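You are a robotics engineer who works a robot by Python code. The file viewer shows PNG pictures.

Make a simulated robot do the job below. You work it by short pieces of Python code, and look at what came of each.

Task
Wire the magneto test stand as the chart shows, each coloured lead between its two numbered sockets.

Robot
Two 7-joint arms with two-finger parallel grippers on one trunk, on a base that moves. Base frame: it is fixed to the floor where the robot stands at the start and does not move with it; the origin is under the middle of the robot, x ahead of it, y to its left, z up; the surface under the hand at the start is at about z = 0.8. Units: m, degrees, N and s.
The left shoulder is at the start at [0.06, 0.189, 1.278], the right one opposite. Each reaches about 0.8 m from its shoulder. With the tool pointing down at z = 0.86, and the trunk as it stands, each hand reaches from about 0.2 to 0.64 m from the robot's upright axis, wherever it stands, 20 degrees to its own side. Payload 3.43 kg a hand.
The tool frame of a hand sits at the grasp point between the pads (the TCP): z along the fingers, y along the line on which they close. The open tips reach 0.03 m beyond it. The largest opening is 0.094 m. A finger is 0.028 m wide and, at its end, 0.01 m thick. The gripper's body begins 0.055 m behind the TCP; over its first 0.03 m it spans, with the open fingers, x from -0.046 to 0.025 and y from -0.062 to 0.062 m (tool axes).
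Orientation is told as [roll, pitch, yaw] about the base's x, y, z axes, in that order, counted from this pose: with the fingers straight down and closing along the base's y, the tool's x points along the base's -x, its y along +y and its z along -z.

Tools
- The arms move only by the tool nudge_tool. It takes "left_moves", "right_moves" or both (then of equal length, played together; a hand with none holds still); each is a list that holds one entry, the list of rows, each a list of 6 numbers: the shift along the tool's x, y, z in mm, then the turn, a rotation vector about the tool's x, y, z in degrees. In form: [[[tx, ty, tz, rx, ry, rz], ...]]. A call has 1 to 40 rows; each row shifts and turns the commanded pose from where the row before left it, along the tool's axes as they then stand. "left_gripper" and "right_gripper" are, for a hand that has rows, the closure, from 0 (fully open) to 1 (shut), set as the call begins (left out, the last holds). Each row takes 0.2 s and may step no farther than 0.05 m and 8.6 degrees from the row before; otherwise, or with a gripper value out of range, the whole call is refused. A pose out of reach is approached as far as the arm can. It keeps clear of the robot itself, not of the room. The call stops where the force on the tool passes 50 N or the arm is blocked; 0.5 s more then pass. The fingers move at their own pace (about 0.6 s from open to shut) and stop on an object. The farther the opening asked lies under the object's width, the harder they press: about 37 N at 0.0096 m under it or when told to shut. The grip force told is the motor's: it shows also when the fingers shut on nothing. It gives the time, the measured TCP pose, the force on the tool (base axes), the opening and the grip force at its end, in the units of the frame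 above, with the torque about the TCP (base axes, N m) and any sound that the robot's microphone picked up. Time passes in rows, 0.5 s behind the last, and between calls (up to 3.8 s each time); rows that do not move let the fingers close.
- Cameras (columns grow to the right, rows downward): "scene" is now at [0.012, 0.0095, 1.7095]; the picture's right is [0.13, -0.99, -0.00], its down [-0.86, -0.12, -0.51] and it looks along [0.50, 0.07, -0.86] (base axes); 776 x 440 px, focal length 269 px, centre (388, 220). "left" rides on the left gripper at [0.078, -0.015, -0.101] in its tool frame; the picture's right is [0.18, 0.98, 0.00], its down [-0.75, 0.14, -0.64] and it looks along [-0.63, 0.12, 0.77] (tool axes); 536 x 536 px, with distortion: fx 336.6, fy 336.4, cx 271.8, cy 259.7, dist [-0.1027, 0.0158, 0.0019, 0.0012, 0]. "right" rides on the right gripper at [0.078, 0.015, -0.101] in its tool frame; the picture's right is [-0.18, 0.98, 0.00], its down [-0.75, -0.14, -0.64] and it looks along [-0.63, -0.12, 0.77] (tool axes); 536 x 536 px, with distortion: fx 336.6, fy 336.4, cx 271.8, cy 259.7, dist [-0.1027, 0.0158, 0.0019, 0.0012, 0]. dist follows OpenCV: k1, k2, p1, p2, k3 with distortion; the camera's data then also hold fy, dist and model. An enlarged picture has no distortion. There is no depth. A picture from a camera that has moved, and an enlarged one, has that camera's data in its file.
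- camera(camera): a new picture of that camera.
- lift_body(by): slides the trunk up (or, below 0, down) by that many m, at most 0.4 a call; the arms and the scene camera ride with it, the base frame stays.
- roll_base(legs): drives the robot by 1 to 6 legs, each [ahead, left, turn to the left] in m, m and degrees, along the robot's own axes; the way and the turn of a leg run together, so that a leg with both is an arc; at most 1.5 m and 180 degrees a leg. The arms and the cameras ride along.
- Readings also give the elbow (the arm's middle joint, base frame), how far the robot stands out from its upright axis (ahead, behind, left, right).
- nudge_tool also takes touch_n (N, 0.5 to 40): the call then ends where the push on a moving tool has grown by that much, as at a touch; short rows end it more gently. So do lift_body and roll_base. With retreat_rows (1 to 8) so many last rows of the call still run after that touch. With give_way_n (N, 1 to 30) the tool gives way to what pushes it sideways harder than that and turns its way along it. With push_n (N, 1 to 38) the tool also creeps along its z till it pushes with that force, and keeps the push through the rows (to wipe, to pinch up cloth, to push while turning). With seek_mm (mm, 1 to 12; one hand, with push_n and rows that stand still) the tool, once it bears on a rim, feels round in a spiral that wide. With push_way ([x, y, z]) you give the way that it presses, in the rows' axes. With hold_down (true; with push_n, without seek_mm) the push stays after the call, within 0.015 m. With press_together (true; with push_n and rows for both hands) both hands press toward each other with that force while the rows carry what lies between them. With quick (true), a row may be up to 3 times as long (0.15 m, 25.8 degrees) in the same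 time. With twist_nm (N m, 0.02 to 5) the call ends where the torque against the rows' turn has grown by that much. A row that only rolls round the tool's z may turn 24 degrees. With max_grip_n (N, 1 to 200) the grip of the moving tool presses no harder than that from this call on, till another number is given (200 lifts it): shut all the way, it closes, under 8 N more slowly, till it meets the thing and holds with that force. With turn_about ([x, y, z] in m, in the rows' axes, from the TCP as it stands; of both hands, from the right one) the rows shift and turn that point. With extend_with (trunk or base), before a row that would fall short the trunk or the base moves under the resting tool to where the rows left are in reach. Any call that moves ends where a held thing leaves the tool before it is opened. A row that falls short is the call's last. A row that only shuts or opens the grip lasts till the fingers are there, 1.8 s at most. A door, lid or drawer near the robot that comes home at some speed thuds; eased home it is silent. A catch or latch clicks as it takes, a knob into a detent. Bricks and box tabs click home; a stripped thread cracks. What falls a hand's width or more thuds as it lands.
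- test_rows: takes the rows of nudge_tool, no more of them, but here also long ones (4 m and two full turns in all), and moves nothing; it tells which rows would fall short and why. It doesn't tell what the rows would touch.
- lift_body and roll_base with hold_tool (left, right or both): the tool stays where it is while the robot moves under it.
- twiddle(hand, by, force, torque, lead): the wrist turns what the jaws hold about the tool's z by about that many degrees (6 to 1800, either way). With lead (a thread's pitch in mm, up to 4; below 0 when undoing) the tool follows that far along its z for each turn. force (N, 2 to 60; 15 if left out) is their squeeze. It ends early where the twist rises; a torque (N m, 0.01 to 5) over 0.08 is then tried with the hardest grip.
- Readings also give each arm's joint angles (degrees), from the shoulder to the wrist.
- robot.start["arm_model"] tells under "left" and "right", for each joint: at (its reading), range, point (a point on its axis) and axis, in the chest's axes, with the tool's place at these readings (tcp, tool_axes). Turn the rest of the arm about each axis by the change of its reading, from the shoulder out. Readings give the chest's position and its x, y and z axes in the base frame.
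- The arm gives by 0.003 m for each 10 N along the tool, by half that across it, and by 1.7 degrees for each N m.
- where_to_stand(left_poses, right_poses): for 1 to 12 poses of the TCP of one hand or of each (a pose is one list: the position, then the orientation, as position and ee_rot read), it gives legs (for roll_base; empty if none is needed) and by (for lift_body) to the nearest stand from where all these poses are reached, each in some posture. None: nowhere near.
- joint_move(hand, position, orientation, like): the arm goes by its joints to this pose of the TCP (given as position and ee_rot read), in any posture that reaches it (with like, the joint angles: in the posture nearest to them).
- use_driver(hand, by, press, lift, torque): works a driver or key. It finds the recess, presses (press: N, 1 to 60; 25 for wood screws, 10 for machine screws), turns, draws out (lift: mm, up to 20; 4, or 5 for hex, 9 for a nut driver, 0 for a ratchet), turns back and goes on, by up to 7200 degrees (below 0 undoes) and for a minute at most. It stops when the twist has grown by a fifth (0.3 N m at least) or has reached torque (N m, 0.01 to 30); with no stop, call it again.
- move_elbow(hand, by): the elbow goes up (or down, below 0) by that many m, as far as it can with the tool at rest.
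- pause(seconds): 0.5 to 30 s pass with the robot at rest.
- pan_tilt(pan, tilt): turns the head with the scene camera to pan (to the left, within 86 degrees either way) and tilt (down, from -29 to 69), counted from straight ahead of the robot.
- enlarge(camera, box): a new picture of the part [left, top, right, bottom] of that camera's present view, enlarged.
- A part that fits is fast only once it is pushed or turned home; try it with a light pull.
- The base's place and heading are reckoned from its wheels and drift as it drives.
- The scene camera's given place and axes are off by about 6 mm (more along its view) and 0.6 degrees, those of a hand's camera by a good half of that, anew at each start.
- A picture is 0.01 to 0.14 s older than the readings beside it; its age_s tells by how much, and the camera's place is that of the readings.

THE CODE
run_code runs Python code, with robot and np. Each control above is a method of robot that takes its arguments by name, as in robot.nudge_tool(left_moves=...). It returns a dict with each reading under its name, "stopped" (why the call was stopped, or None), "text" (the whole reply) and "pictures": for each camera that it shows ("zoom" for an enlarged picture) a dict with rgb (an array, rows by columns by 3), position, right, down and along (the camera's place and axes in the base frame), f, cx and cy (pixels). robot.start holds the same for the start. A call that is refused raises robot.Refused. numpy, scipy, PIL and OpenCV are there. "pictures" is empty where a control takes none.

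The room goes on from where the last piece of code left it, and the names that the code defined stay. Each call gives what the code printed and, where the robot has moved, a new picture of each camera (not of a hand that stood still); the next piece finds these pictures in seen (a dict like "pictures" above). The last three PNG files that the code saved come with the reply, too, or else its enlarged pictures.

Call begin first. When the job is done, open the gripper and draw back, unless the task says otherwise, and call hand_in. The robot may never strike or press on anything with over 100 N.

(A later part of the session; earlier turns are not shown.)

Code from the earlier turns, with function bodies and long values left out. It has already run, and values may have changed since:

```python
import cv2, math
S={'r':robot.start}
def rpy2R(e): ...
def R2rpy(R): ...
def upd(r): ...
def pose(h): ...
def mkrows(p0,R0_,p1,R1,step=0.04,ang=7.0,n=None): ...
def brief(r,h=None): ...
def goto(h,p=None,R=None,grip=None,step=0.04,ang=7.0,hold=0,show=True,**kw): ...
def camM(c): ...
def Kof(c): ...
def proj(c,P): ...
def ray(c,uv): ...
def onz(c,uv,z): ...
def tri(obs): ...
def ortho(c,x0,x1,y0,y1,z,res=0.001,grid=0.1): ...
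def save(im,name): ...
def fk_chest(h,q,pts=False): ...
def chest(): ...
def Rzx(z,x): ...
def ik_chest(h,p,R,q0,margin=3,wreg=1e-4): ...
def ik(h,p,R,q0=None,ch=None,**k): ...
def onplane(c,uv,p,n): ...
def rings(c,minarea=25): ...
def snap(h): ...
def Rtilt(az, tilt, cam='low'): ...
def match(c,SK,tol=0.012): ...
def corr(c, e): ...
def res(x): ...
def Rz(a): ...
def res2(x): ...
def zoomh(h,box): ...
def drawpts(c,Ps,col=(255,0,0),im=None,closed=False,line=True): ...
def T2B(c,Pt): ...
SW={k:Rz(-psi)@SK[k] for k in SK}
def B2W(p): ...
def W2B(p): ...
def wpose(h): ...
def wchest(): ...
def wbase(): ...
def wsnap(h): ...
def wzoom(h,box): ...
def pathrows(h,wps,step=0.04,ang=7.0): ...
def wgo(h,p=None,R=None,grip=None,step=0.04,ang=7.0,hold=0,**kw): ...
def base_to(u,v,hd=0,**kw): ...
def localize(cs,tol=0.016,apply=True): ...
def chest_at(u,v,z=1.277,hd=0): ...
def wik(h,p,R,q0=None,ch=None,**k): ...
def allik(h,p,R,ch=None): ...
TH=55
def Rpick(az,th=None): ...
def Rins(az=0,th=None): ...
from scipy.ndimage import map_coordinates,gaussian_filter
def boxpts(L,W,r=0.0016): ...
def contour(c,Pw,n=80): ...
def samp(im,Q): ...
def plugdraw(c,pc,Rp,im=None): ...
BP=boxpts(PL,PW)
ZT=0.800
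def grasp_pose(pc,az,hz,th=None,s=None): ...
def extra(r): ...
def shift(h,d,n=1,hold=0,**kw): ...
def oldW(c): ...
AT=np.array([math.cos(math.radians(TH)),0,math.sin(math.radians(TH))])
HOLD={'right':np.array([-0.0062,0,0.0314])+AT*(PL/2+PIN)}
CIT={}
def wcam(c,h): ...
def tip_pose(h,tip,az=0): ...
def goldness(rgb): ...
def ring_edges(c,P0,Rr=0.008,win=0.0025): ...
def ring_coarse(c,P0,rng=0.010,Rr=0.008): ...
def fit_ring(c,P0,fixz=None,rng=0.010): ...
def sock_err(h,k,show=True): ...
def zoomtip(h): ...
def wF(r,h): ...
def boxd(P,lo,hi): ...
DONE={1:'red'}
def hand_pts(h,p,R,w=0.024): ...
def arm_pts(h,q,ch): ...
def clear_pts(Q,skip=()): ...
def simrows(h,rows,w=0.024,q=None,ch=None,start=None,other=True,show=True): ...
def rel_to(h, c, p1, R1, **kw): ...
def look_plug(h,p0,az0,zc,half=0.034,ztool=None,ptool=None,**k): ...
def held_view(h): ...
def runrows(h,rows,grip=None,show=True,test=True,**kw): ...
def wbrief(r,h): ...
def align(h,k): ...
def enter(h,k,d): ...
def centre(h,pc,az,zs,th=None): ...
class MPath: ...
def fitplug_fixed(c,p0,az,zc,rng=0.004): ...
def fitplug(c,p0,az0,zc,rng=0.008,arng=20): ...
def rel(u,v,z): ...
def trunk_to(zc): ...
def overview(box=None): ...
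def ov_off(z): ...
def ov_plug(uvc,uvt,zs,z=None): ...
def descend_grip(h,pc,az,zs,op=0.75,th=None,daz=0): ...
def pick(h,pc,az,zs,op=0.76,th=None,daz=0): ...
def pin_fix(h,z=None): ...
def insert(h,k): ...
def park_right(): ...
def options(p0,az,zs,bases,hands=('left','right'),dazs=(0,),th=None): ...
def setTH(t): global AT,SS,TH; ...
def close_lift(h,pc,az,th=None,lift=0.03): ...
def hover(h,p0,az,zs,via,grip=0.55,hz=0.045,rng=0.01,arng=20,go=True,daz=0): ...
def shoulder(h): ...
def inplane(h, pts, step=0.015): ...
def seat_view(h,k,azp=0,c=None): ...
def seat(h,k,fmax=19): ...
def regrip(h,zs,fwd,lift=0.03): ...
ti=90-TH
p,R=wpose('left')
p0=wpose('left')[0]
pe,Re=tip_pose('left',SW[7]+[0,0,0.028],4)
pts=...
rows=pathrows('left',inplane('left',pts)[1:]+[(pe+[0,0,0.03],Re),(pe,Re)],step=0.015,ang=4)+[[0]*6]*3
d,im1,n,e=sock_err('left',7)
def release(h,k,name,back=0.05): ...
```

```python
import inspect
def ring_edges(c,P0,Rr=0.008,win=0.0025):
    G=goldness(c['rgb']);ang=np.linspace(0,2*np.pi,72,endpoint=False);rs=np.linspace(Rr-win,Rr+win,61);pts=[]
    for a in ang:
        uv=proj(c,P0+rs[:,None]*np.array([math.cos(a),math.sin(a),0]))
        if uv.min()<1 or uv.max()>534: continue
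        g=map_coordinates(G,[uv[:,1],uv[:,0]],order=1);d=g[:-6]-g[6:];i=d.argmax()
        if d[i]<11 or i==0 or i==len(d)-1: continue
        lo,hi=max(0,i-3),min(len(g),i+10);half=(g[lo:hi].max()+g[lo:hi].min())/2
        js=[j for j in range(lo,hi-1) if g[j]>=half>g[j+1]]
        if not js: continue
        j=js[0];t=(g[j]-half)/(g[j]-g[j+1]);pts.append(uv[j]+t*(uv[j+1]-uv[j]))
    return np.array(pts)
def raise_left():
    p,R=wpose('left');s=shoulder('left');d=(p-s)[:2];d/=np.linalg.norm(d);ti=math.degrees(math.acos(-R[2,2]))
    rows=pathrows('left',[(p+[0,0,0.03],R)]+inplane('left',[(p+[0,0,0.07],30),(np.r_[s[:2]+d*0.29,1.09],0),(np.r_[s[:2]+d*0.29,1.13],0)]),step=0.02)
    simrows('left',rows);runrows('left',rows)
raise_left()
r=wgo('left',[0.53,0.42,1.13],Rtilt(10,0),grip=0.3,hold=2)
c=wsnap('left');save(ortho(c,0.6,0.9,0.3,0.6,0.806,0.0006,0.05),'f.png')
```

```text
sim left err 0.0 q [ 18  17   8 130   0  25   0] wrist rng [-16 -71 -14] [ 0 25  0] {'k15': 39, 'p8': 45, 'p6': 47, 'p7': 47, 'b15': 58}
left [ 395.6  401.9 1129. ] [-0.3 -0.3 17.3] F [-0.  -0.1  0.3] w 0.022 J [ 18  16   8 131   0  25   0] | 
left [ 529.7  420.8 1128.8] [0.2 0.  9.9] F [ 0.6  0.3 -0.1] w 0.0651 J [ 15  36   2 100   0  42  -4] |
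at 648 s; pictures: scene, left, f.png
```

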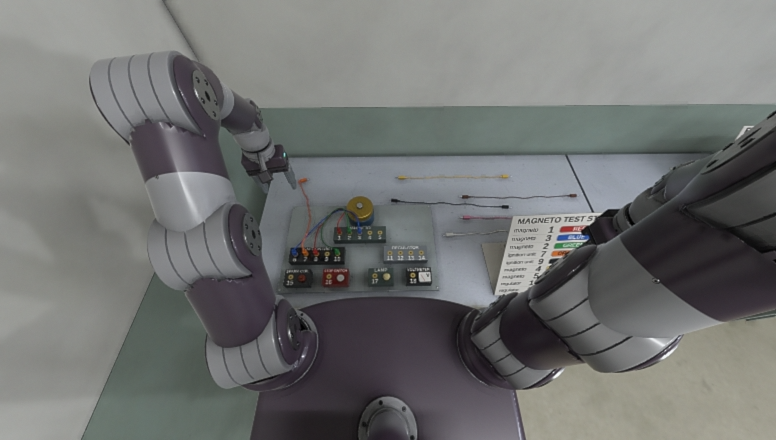

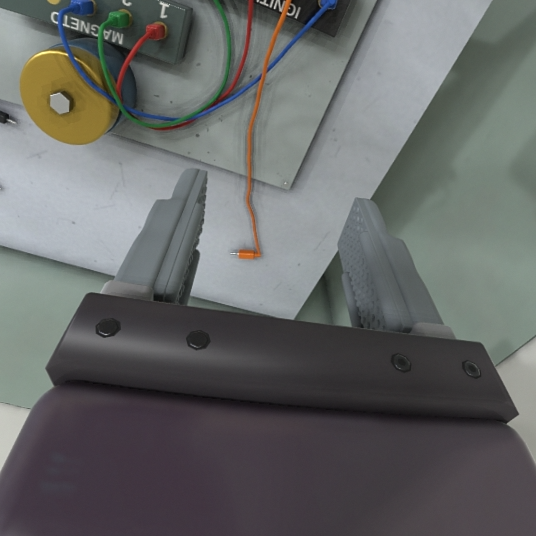

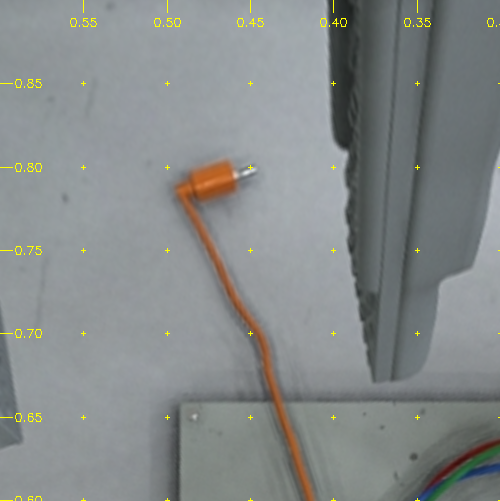

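```python
def vhover(h,p0,az,zs,via,flip=False,grip=0.55,hz=0.04,rng=0.012,arng=20,daz=0,lean=None):
    R=Rtilt(az+daz+(180 if flip else 0),0);p=np.r_[p0[:2],zs+0.029]
    rows=pathrows(h,list(via)+[(p+[0,0,hz],R)]);full=rows+mkrows(p+[0,0,hz],R,p,R)
    q,_,mn,e=simrows(h,full);tx=robot.test_rows(**{h+'_moves':[full[:40]]})['text']
    bad={k:v for k,v in mn.items() if v<0.004 and k not in('plate','table')}
    if bad or 'every' not in tx: print('NOT RUN',bad,tx);return None
    runrows(h,rows+[[0]*6]*2,grip=grip,show=False)
    return look_plug(h,p0,az,zs+0.006,rng=rng,arng=arng)
def vgrip(h,pc,az,zs,flip=False,op=0.74,off=0.0):
    R=Rtilt(az+(180 if flip else 0),0);a=np.array([math.cos(math.radians(az)),math.sin(math.radians(az)),0]);n_=np.array([-a[1],a[0],0])
    rel_to(h,S['z'],np.r_[pc[:2],zs+0.028+0.022]+a*0.002+n_*off,R,grip=op,show=False,hold=2)
    pc,az,im=look_plug(h,pc,az,zs+0.006,rng=0.004,arng=5)
    rel_to(h,S['z'],np.r_[pc[:2],zs+0.028+0.015]+a*0.002+n_*off,R,show=False,hold=1)
    r=shift(h,[0,0,-0.021],n=14,touch_n=2.5,show=False);print(' tips at',round(wpose(h)[0][2]-0.028,4))
    shift(h,[0,0,0.002],hold=1,show=False);shift(h,[0,0,0],hold=3,grip=1.0,show=False)
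    r=shift(h,[0,0,0.02],n=2,hold=1);return im
def vplace(h,p1,az1,zs,flip=False,via=(),op=0.74):
    R=Rtilt(az1+(180 if flip else 0),0)
    rows=pathrows(h,list(via)+[(np.r_[p1[:2],zs+0.05],R)],step=0.015,ang=5);simrows(h,rows);runrows(h,rows+[[0]*6],show=False)
    shift(h,[0,0,-0.012],n=2,hold=1,show=False,touch_n=3)
    r=shift(h,[0,0,-0.016],n=16,touch_n=2.5,show=False)
    shift(h,[0,0,0.0005],hold=3,grip=op,show=False);shift(h,[0,0,0.05],n=5,hold=2,show=False)
    return look_plug(h,p1,az1,zs+0.006,rng=0.01,arng=30)
r=wgo('left',rel(0.36,0.27,1.15),Rtilt(0,0),show=False)
r=base_to(0.25,0.15,0)
localize([wsnap('left'),wsnap('right')])
o=vhover('left',[0.792,0.473],-78,ZT,[([0.74,0.46,1.05],Rtilt(-60,0))])
if o:
    pc,az,im=o;im1=vgrip('left',pc,az,ZT)
    pc,az,im2=vplace('left',[0.77,0.45],-28,ZT)
    save(np.hstack([im,im2]),'f.png')
```

```text
base [ 0.24   0.147 -0.504] None
localize n 2 shift [-0.8  2.7] rot 0.0 res 0.13
sim left err 0.0 q [ 17  90   4  49   0  37 -94] wrist rng [  0  32 -94] [  0  37 -22] {'table': 0, 'wallB': 72, 'plate': 98, 'wallL': 108, 'drum': 192}
 plug [789.3 471.3 806. ] -73.3 score 47.1 in tool [-0.7 -4.9 62.1] daz -91.6
 plug [788.8 469.5 806. ] -73.3 score 40.7 in tool [ 0.6  1.5 44.2] daz 170.1
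left [789.9 468.3 830.8] [  0.    0.1 -73.3] F [0.5 0.5 0.3] w 0.0242 J [ 16  90   3  52   0  35 -89] | touch row 12 
 tips at 0.8028
left [788.6 468.2 851.1] [ -0.2  -0.3 -73.2] F [-0.2 -0.1 -0.1] w 0.0108 J [ 16  85   4  56   1  35 -89] | 
sim left err 0.0 q [ 15  81   7  63   0  29 -42] wrist rng [  0  29 -84] [  1  35 -42] {'table': 22, 'wallB': 73, 'plate': 88, 'wallL': 120, 'drum': 174}
left [770.2 451.4 831.8] [  0.1  -0.1 -27.8] F [ 0.2  0.1 -0.4] w 0.0108 J [ 15  84   8  60   0  29 -42] | touch row 10 
 plug [771.8 451.6 806. ] -30.4 score 46.8 in tool [ 0.2 -0.2 76.3] daz -16.9
at 669 s; pictures: scene, right, left, f.png
```

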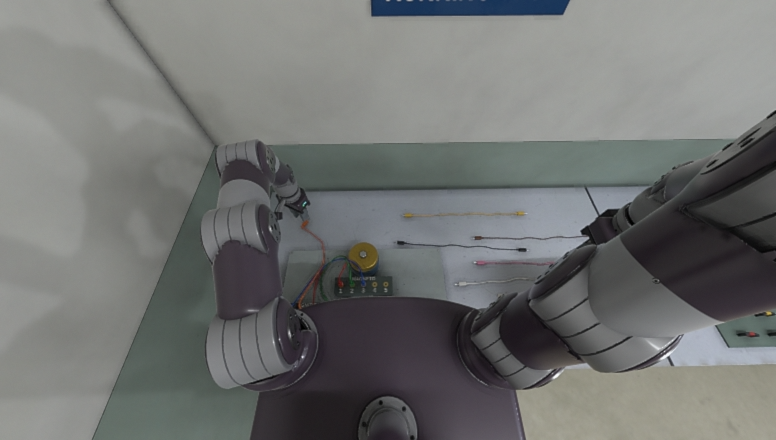

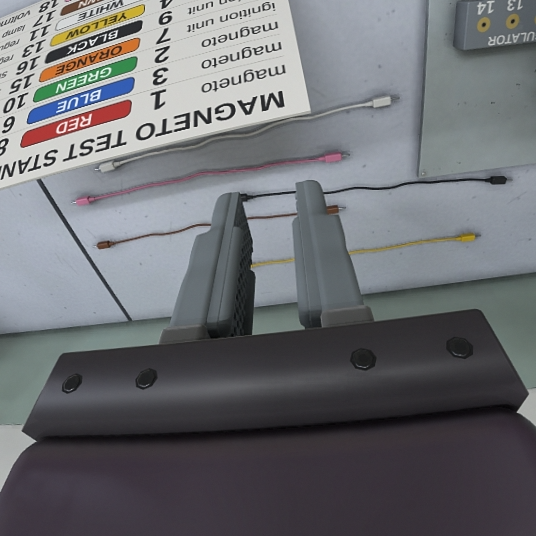

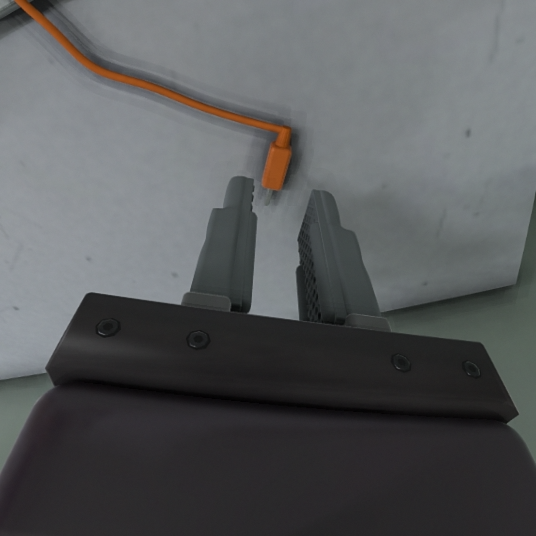

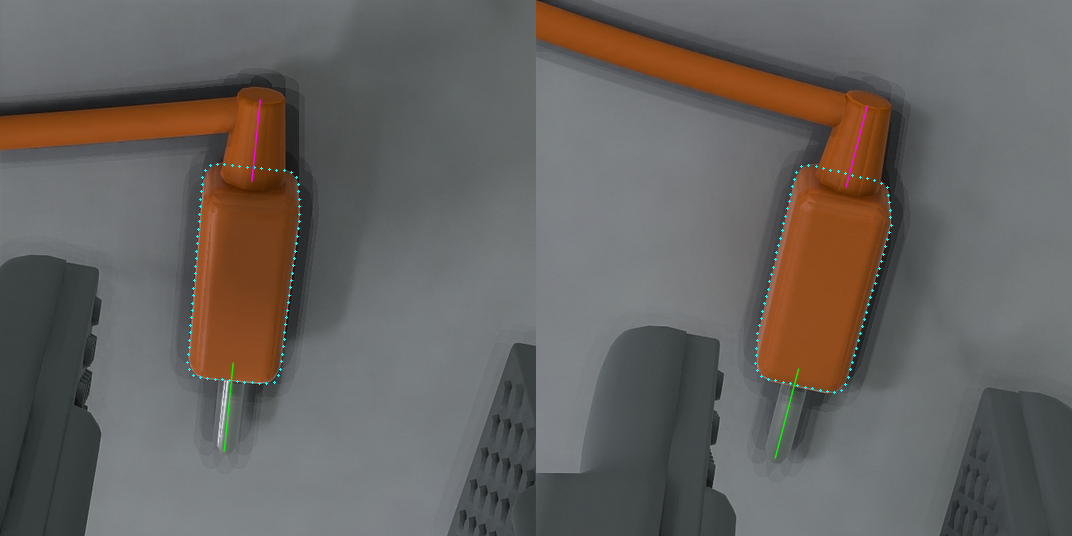

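```python
setTH(53)
o=hover('left',pc[:2],az,ZT,[([0.75,0.45,0.99],Rtilt(-20,0)),([0.74,0.44,1.0],Rtilt(65,0)),([0.74,0.44,1.0],Rtilt(az+180,0)),([0.75,0.46,0.93],Rpick(az,35))])
if o:
    pc,az,im=o
    if S['score']>20: pick('left',pc,az,ZT)
```

```text
sim left err 0.0 q [ 35  78  38  52 106  49  14] wrist rng [  0  17 -39] [107  49 136] {'table': 0, 'plate': 13, 'wallB': 85, 'wallL': 99, 'ign': 154}
left [752.5 464.3 875.4] [ -0.2  52.9 149.3] F [ 0.9  0.1 -0.1] w 0.0428 J [ 36  61  58  44 101  48  21] | 
 plug [771.3 452.  806. ] -30.2 score 43.7 in tool [-41.9   1.7  58.9] daz 0.4
 plug [769.2 452.7 806. ] -30.2 score 40.4 in tool [-13.9  -1.   37.3] daz -0.1
left [751.3 461.6 829.2] [  0.2  52.8 150.1] F [ 0.1  0.4 -1. ] w 0.0229 J [ 36  73  54  37 102  48  20] | touch row 8 
 touch corner z 801.1
 plug [772.3 453.7 808. ] -30.2 score 38.5 in tool [-5.2 -1.1 31.3] daz 0.1
  along err 0.1 side -1.1
left [749.2 461.1 862.4] [  0.3  52.7 150.2] F [-0.2  0.2  0.1] w 0.0106 J [ 35  63  58  43 102  48  20] |
at 685 s; pictures: scene, left, f.png
```

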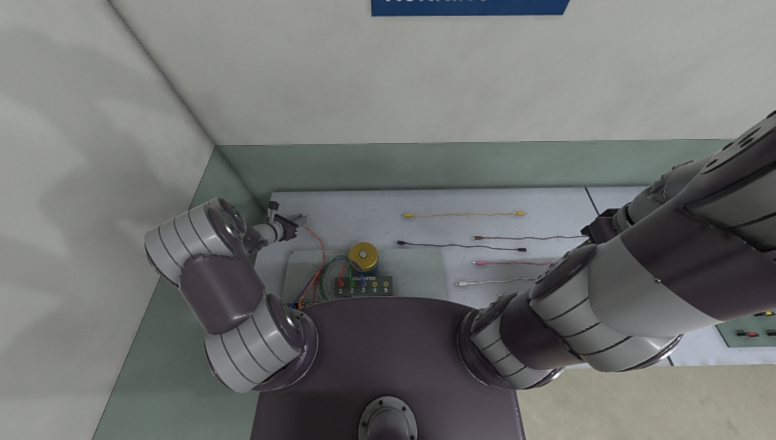

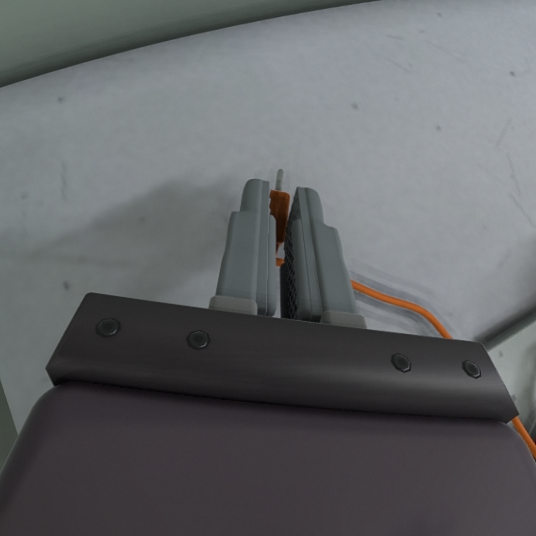

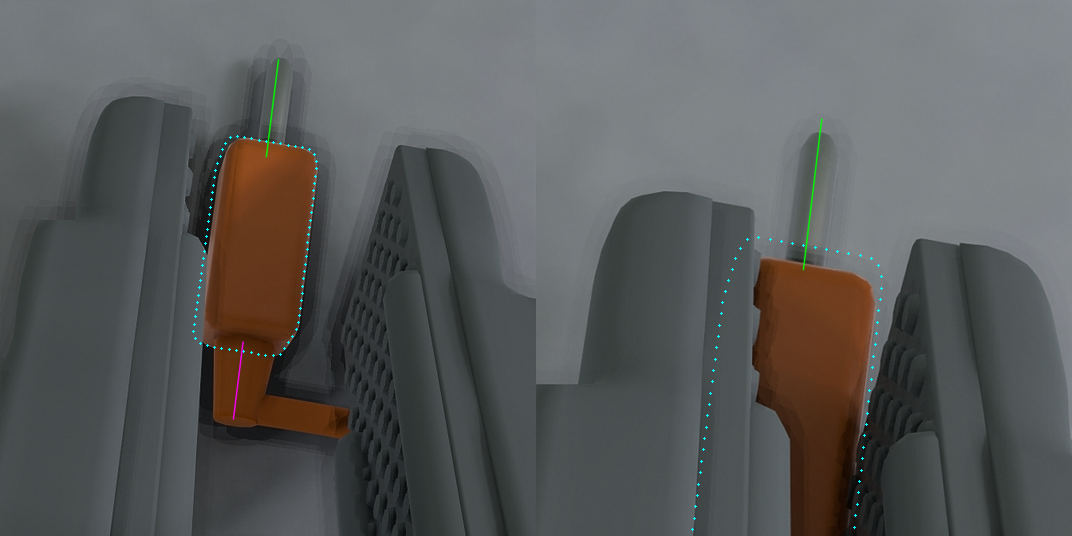

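```python
HOLD['left']=HOLD['left']-AT*0.0011;ti=90-TH
rows=pathrows('left',[([0.72,0.47,0.95],Rpick(az,30)),([0.69,0.48,1.02],Rtilt(az+180,0)),([0.68,0.49,1.03],Rtilt(90,0))]+inplane('left',[([0.68,0.50,1.03],0),([0.68,0.50,1.03],ti+15)]),step=0.03,ang=6)
simrows('left',rows);r=runrows('left',rows)
r=base_to(-0.02,0.15,0)
p,R=wpose('left');pe,Re=tip_pose('left',SW[15]+[0,0,0.028],5)
rows=pathrows('left',inplane('left',[(p,ti+15),([0.46,0.55,1.0],ti+15),([0.46,0.56,0.94],ti+5),([0.38,0.50,0.94],ti)])[1:]+[(pe+[0,0.01,0.015],Rins(12)),(pe,Re)],step=0.015,ang=4)+[[0]*6]*3
simrows('left',rows+mkrows(pe,Re,pe-[0,0,0.042],Re));r=runrows('left',rows)
d,im1,n,e=sock_err('left',15)
save(im1,'f.png')
```

```text
sim left err 0.0 q [ 24  35  35 118   0 -60   0] wrist rng [  0 -60   0] [101  42 129] {'table': 54, 'plate': 76, 'wallL': 106, 'wallB': 134, 'p6': 159}
left [ 679.7  502.5 1029.5] [  0.  -52.2  23.6] F [-0.2 -0.1  0.3] w 0.0106 J [ 25  -5  93  77  -1 -38   0] | 
base [-0.022  0.152 -0.904] None
sim left err 0.0 q [ 28  29  88  72 -18 -46  -5] wrist rng [-19 -46  -5] [  0 -22   0] {'b15': 2, 'k15': 3, 'plate': 36, 'table': 48, 'ign': 51}
left [334.5 438.5 920. ] [  0.2 -36.8   4.9] F [ 0.4 -0.3 -0.4] w 0.0106 J [ 28  19  86  84 -19 -45  -5] | 
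socket 15 [ 0.  -4.3 -0.1] n 72 e 0.03 | socket-tip [  0.9  -3.4 -25.4]
at 703 s; pictures: scene, right, left, f.png
```

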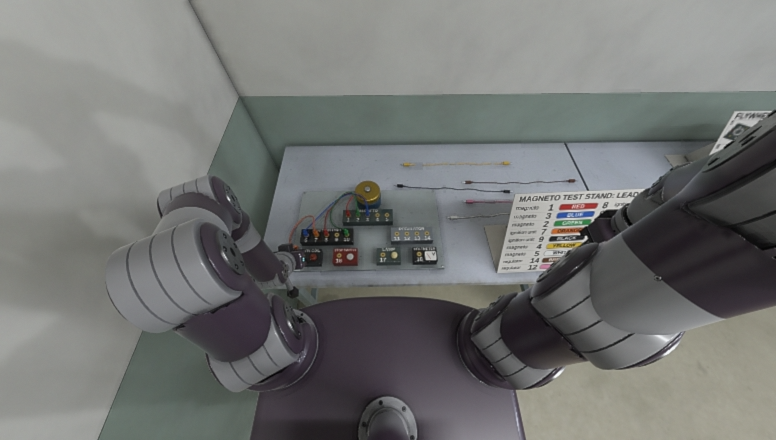

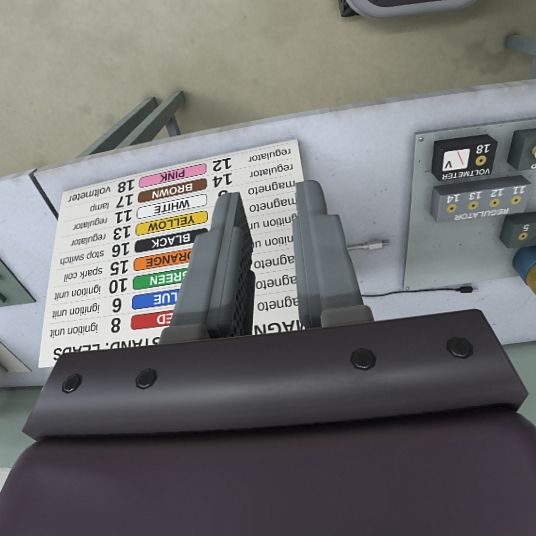

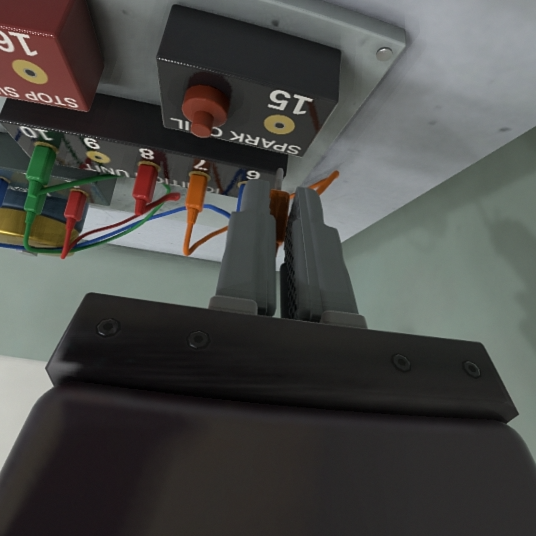

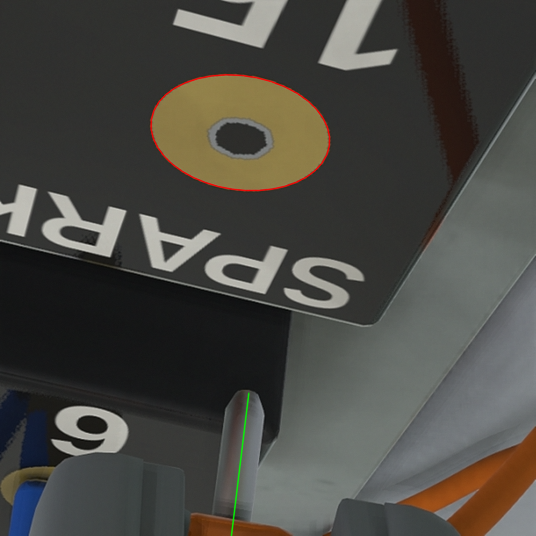

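```python
if insert('left',15):
    release('left',15,'orange');raise_left()
    r=wgo('left',rel(0.2,0.38,1.2),Rtilt(0,0),show=False)
    z=overview();save(z['rgb'],'g.png')
```

```text
pin side offset -0.23 width 3.35 score 21.1
socket 15 [-0.  -4.3 -0.1] n 72 e 0.034 | socket-tip [  0.8  -3.2 -25.4]
socket 15 [ 0.3 -3.5  0.1] n 72 e 0.04 | socket-tip [-1.4  0.7 -4.4]
socket 15 [ 0.5 -3.7  0.2] n 72 e 0.034 | socket-tip [-0.2 -0.1 -5. ]
left [336.6 434.6 894.9] [  0.2 -36.7   4.9] F [-1.3 -0.7  0.9] w 0.0106 J [ 27  29  82  81 -17 -48  -6] | touch row 6 
socket 15 [-0.4 -2.9  0.6] n 68 e 0.034 | socket-tip [-0.4  0.6 -1.2]
left [335.5 436.1 894.6] [  0.2 -37.    4.9] F [-0.8  0.4  2.7] w 0.0106 J [ 27  29  83  80 -17 -49  -6] | touch row 4 
socket 15 [ 0.8 -2.8  0.5] n 67 e 0.041 | socket-tip [-0.7 -1.3 -1.1]
left [336.2 434.3 896. ] [  0.2 -37.    4.9] F [ 0.2 -0.1  1.1] w 0.0106 J [ 27  29  83  80 -17 -49  -6] | touch row 4 
socket 15 [-0.5 -2.8 -0.3] n 68 e 0.047 | socket-tip [-0.4  0.  -1. ]
left [335.3 434.  894.9] [  0.2 -37.    4.9] F [-0.4 -0.2  0.1] w 0.0106 J [ 27  29  83  81 -16 -49  -6] | touch row 3 
socket 15 [ 0.2 -3.5  1.3] n 67 e 0.039 | socket-tip [ 0.7  1.3 -0.8]
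left [335.1 435.3 895.2] [  0.3 -37.    4.8] F [-0.5  0.4 -0.2] w 0.0106 J [ 27  29  83  81 -17 -49  -6] | touch row 2 
socket 15 [-0.2 -2.2  2. ] n 67 e 0.044 | socket-tip [-0.  -0.6 -1.2]
at 717 s; pictures: scene, left, f.png
```

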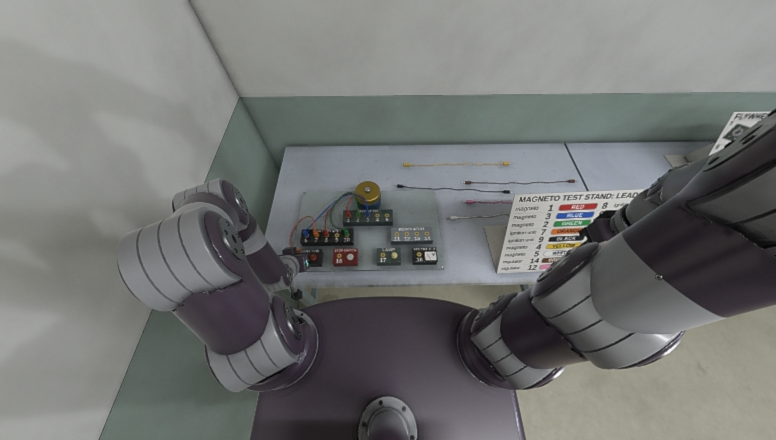

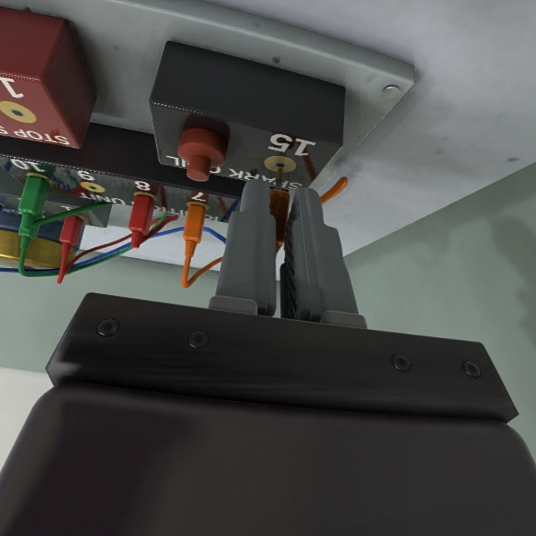

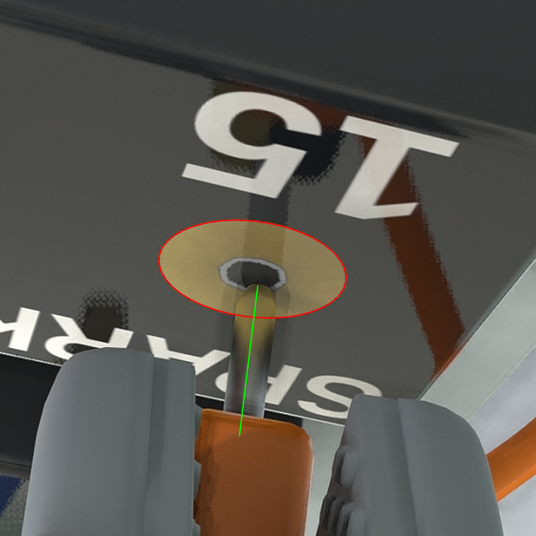

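```python
def enter(h,k,d):
    for it in range(6):
        n_=int(round(max(0,-d[2])*1000))+5
        r=shift(h,[0,0,-0.001*n_],n=n_,touch_n=4,show=False)
        d,im,n,e=sock_err(h,k)
        if d[2]>0.0022 or n<25: break
        if r['stopped'] and d[2]<-0.0004:
            rt=HOLD[h]-CIT[h][0];rt/=np.linalg.norm(rt);rw=wpose(h)[1]@rt;s=np.clip(0.8*d[2]/rw[2],-0.002,0.002)
            HOLD[h]=HOLD[h]+rt*s;d=d-rw*s;print('  tip depth corrected',round(s*1000,1))
        shift(h,[d[0]*0.75,d[1]*0.75,0.0008],hold=3,show=False)
    return d,im
rt=HOLD['left']-CIT['left'][0];rt/=np.linalg.norm(rt);HOLD['left']=HOLD['left']+rt*0.0018
shift('left',[0,0,0.002],hold=2,show=False)
d,im,n,e=sock_err('left',15)
shift('left',[d[0]*0.8,d[1]*0.8,0],hold=3,show=False)
d,im2=enter('left',15,d);save(im2,'f.png')
```

```text
socket 15 [ 1.3 -2.8  0.4] n 68 e 0.041 | socket-tip [-1.9  0.4 -2.1]
socket 15 [ 0.7 -2.4  1.2] n 67 e 0.035 | socket-tip [0.7 0.2 3. ]
at 720 s; pictures: scene, left, f.png
```

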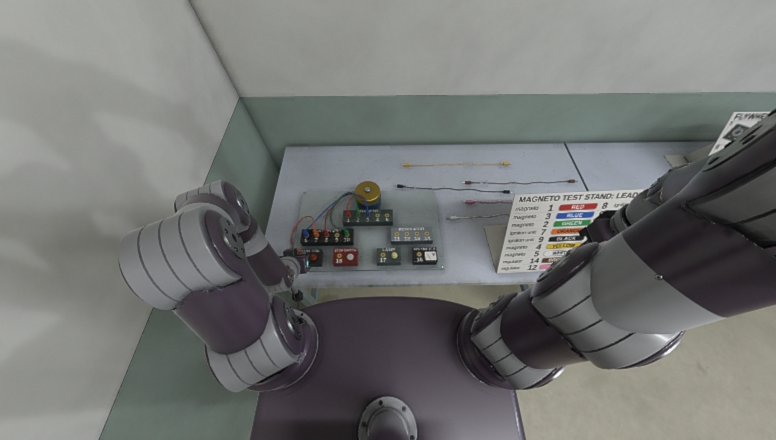

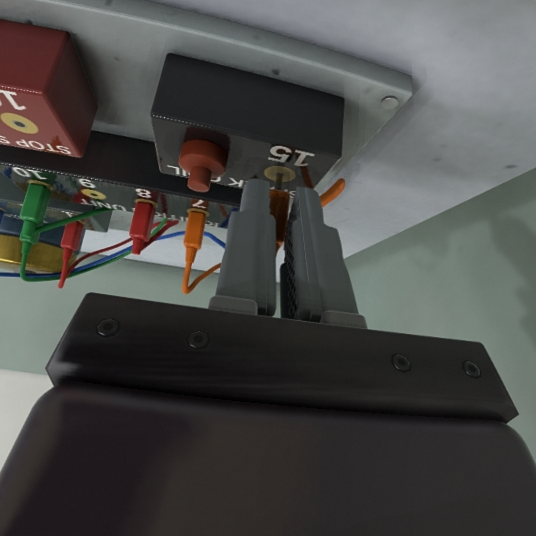

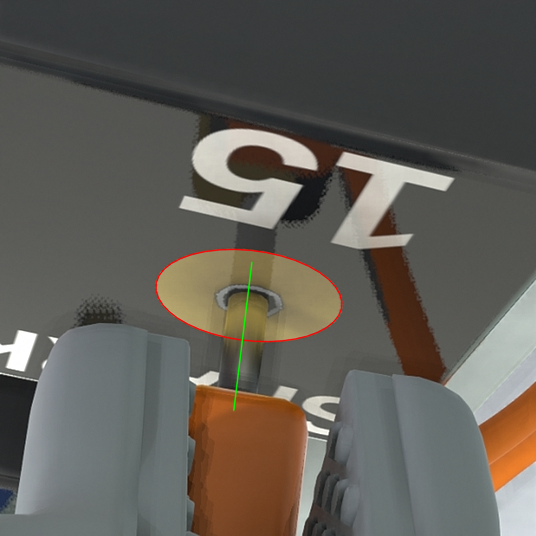

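```python
ok,im3=seat('left',15);print(ok);S['ims']=[im3]
if ok:
    release('left',15,'orange');raise_left()
    r=wgo('left',rel(0.2,0.38,1.2),Rtilt(0,0),show=False)
    z=overview();save(z['rgb'],'g.png')
else: save(im3,'f.png')
```

```text
left [332.  436.  882.1] [  0.1 -37.5   4.9] F [-1.1 -1.1  7.8] w 0.0106 J [ 28  33  83  77 -17 -50  -7] |  heard: snap
  push [(3.7, 890.6), (3.1, 888.9), (7.5, 885.9), (7.8, 883.2), (7.8, 882.1), (15.2, 881.6), (21.5, 881.1)] [-1.2 -2.  21.5]
True
  pull [-1.3 -0.3 -1.6]
left [302.  434.  922.3] [  0.2 -37.    4.8] F [ 0.4  0.6 -0.9] w 0.0218 J [ 32  19  84  92 -20 -52  -9] | 
sim left err 0.0 q [ 21   6  25 120   0  29   0] wrist rng [-20 -52  -9] [ 0 29  0] {'p15': 48, 'k15': 52, 'b15': 64, 'plate': 94, 'b16': 97}
left [ 318.9  440.  1130.7] [-0.1 -0.2 20. ] F [-0.2  0.1  0. ] w 0.0218 J [ 21  -2  38 112   0  32   0] |
at 742 s; pictures: scene, left, f.png, g.png
```

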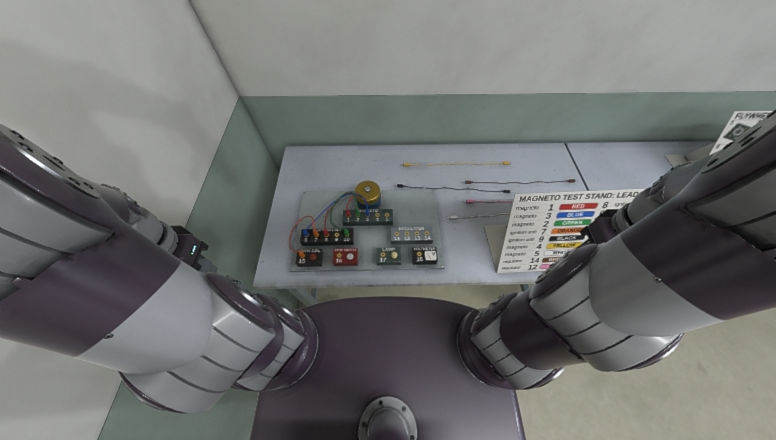

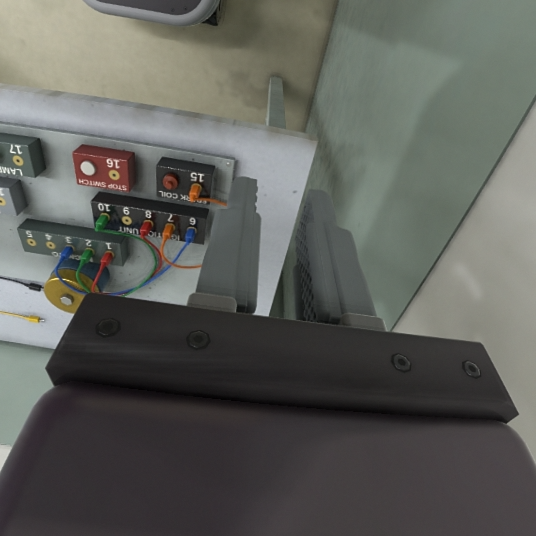

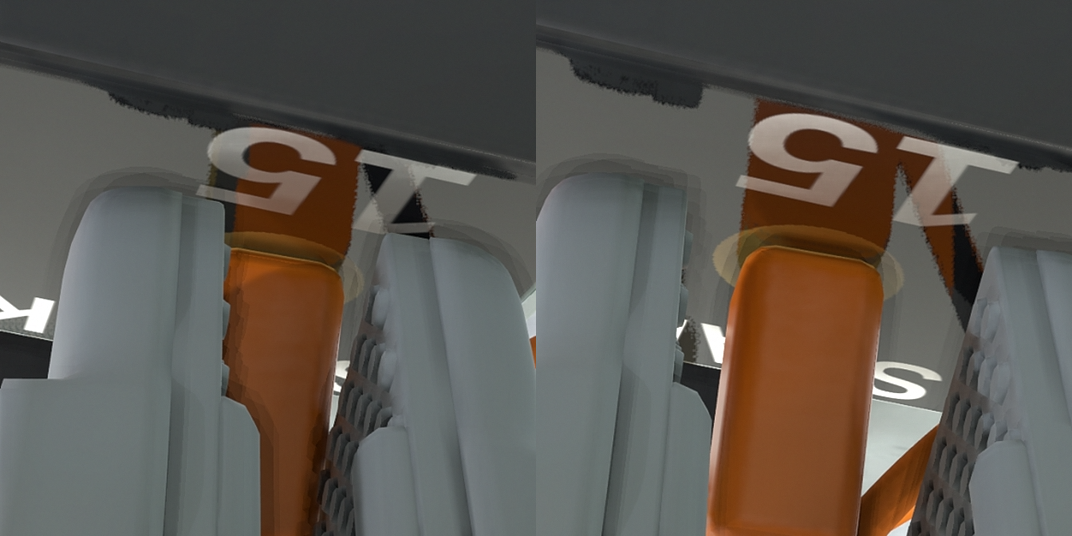

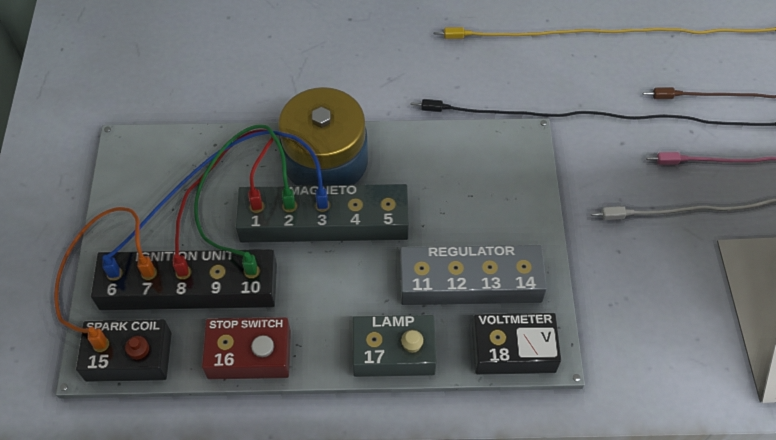

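```python
p0,az=ov_plug((432,105),(413,104),ZT)
r=base_to(0.2,-0.07,0)
localize([wsnap('left'),wsnap('right')])
setTH(54)
o=hover('right',p0,az,ZT,[(rel(0.36,-0.17,1.2),Rtilt(0,0)),([0.62,-0.05,1.08],Rtilt(-50,0)),([0.66,0.03,0.99],Rpick(az,30))])
if o: pc,az,im=o;save(im,'f.png');print('plate edge',onz(wsnap('right'),(200,100),0.812))
```

```text
off [ 0.0035 -0.0006  0.    ] plug [0.6812 0.0925 0.808 ] 85.4
base [ 0.206 -0.069 -0.604] None
localize n 9 shift [-2.7 -2.3] rot 0.06 res 0.23
sim right err 0.0 q [-23  89  28  37  95  47  32] wrist rng [ -1  27 -44] [97 47 80] {'plate': 0, 'table': 1, 'drum': 83, 'chart': 93, 'mag': 111}
right [679.   72.2 872.9] [  0.1  53.9 -94.7] F [ 0.4  0.2 -0.2] w 0.043 J [-23  81  20  60 102  47  24] | 
 plug [684.5  91.4 806. ] 82.7 score 46.0 in tool [-40.6   4.8  54.3] daz -2.4
plate edge [0.6435 0.207  0.812 ]
at 751 s; pictures: scene, right, left, f.png
```

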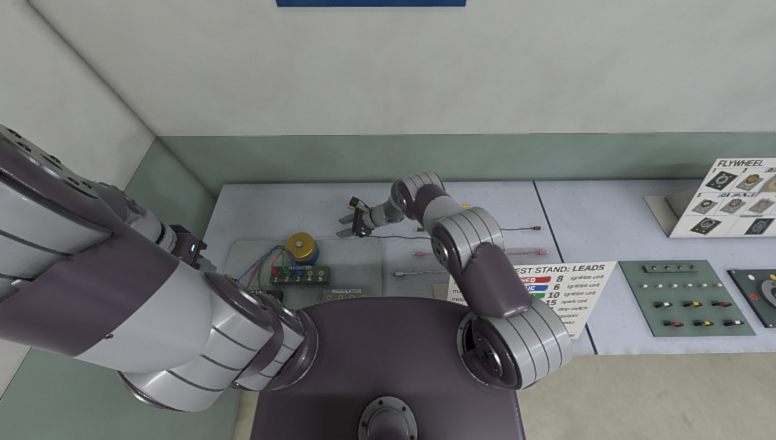

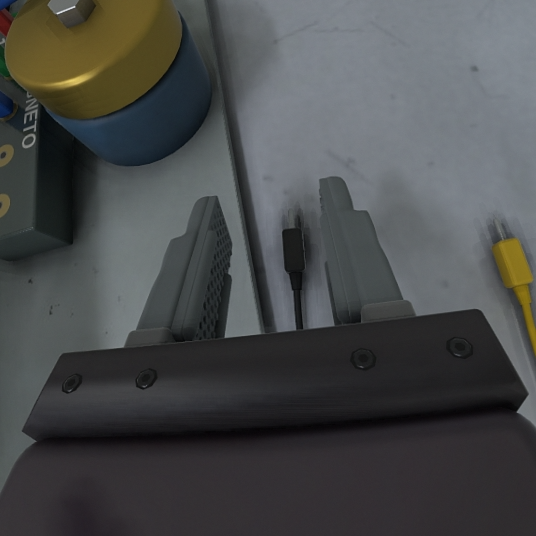

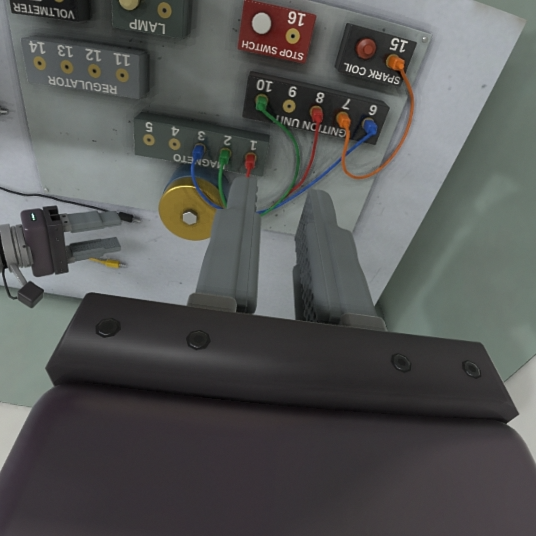

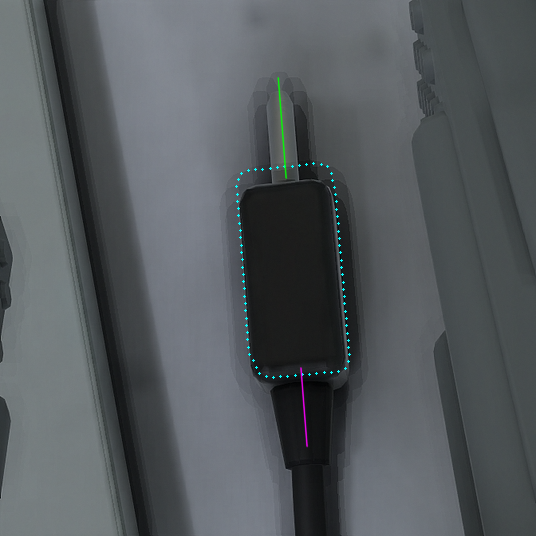

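```python
_fit2=fitplug
def fitplug(c,p0,az0,zc,rng=0.008,arng=20):
    x,sc=_fit2(c,p0,az0,zc,rng,arng)
    if S.get('dark'):
        g=gaussian_filter(c['rgb'].astype(float).mean(2),1.0);Ra=Rz(math.radians(x[2]));a=Ra[:,0];P0=np.array([x[0],x[1],zc])
        Q,N=contour(c,BP@Ra.T+P0,300);ua,ub=proj(c,[P0,P0+a*0.02]);dr=(ub-ua)/np.linalg.norm(ub-ua);ppm=np.linalg.norm(ub-ua)/20;pr=np.array([-dr[1],dr[0]])
        ub0=proj(c,[P0+a*0.014])[0];m=(np.abs((Q-ub0)@pr)<0.9*ppm)&((Q-ua)@dr>0);Qm=Q[m];ss=np.arange(-4,4,0.1)
        v=[np.mean(map_coordinates(g,(Qm+dr*(s+0.5)*ppm).T[::-1],order=1)-map_coordinates(g,(Qm+dr*(s-0.5)*ppm).T[::-1],order=1)) for s in ss]
        v=np.array(v);s=np.mean(ss[(v>0.8*v.max())&(np.abs(ss-ss[v.argmax()])<1)]);P0=P0+a*s*0.001
        ys=np.arange(-0.004,0.004,0.00005);al=np.linspace(0.016,0.023,10);n_=Ra[:,1]
        U=proj(c,np.array([P0+a*t+n_*y for t in al for y in ys]));V=map_coordinates(g,U.T[::-1],order=1).reshape(len(al),-1).mean(0);G=V[4:]-V[:-4];w=66
        i=(G[:-w]-G[w:]).argmax();y=(ys[2+i]+ys[2+i+w])/2;P0=P0+n_*np.clip(y,-0.0015,0.0015)
        x=np.r_[P0[:2],x[2]]
    return x,sc
S['dark']=True
pc,az,im=look_plug('right',pc,az,0.806,rng=0.004,arng=10);save(im,'g.png')
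pick('right',pc,az,ZT,op=0.78,daz=2)
```

```text
plug [684.1  89.4 806. ] 82.6 score 46.8 in tool [-41.8   4.6  52.7] daz -2.5
 plug [684.3  90.3 806. ] 82.6 score 41.9 in tool [-15.   -0.5  41.6] daz -2.2
right [683.1  69.3 828.6] [ -0.3  54.2 -95.3] F [0.5 0.6 0.7] w 0.021 J [-22  92  16  50  99  47  27] | touch row 8 
 touch corner z 800.9
 plug [685.4  89.5 806.7] 82.6 score 30.8 in tool [-5.9 -1.3 30.7] daz -2.3
  along err -0.3 side -1.3
right [682.3  69.5 860.1] [ -0.3  54.1 -95.5] F [-0.1 -0.4 -0.2] w 0.011 J [-22  84  19  56 100  48  25] |
at 759 s; pictures: scene, right, g.png, f.png
```

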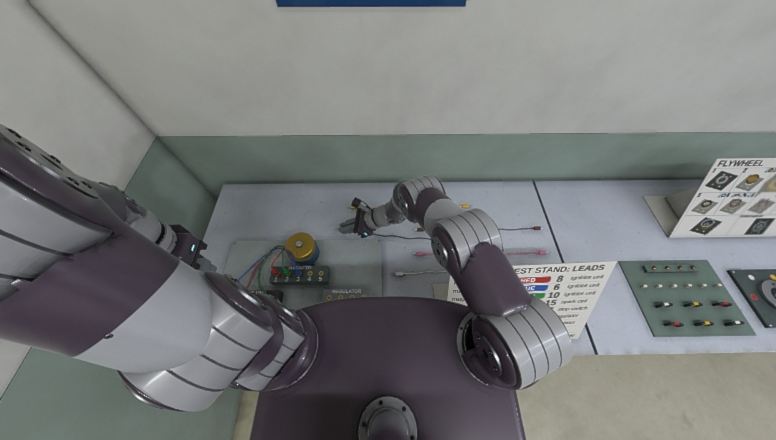

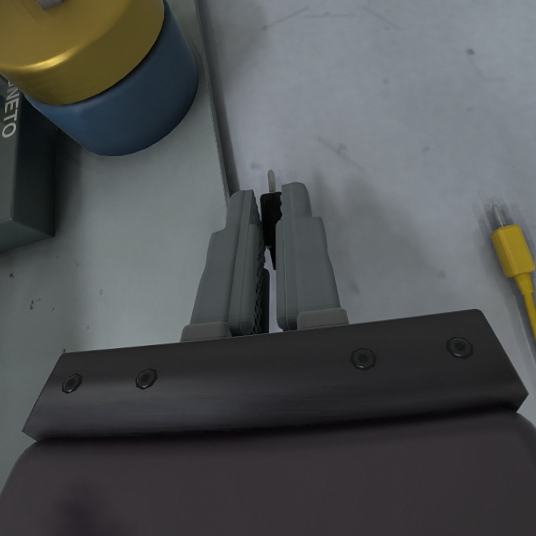

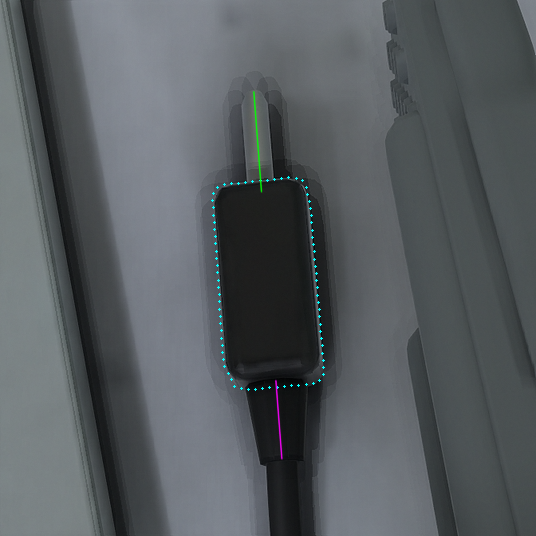

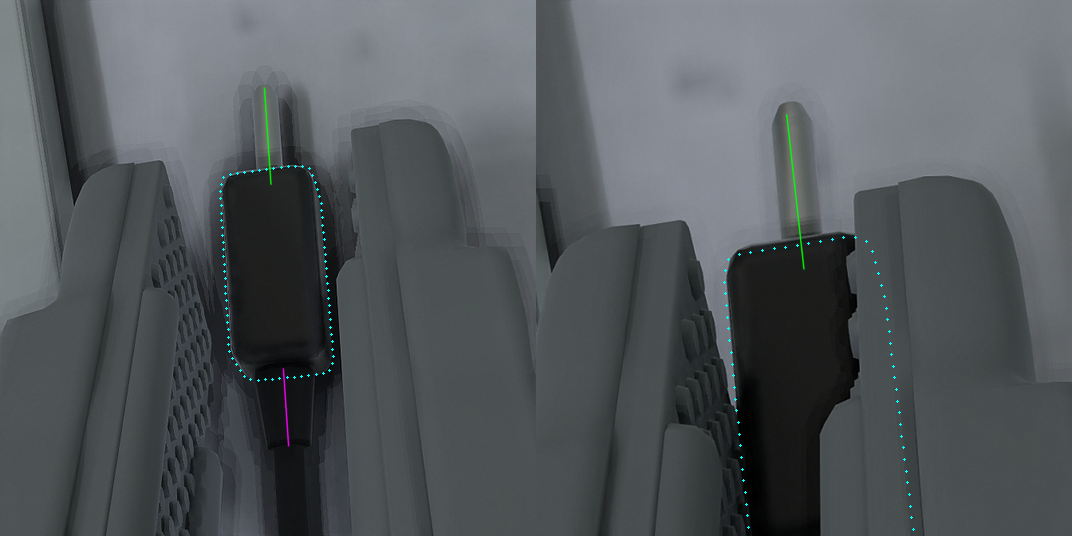

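```python
HOLD['right']=HOLD['right']+AT*0.001
rows=pathrows('right',[([0.67,0.03,0.95],Rpick(85,35)),([0.64,-0.08,1.06],Rpick(85,0)),([0.62,-0.19,1.13],Rtilt(-55,12)),([0.61,-0.26,1.18],Rtilt(-35,28))],step=0.02,ang=5)
simrows('right',rows);r=runrows('right',rows+[[0]*6]*3)
trunk_to(1.357)
r=base_to(0.03,0.14,0)
localize([wsnap('left')])
r=wgo('right',[0.50,-0.01,1.256],Rtilt(-25,30),step=0.008,ang=3)
r=wgo('right',[0.545,0.02,1.256],Rtilt(-20,30),step=0.005,ang=3)
r=upd(robot.pause(seconds=5))
z=overview()
```

```text
sim right err 0.0 q [-11  10   6 134 -63  22 104] wrist rng [-63  22  25] [ 99  44 120] {'plate': 37, 'table': 49, 'drum': 92, 'mag': 123, 'reg': 150}
right [ 610.2 -260.9 1178.6] [  0.5 -28.4 -35. ] F [-0.1 -0.6 -0.2] w 0.011 J [-11   9   7 134 -66  22 106] | 
trunk 1.358 None
base [ 0.031  0.133 -0.464] None
localize n 3 shift [ 2.  -2.4] rot 0.0 res 0.32
right [ 501.9   -8.9 1254.8] [  0.1 -29.8 -25.2] F [-0.   0.6  0.3] w 0.011 J [-16  21   1 124 -62  21  97] | 
right [ 545.3   18.7 1256.8] [ -0.3 -30.2 -20. ] F [-0.5 -1.1 -0.8] w 0.011 J [-17  28  -2 115 -53  22  84] |
at 783 s; pictures: scene, right, left, 1210_zoom.png
```

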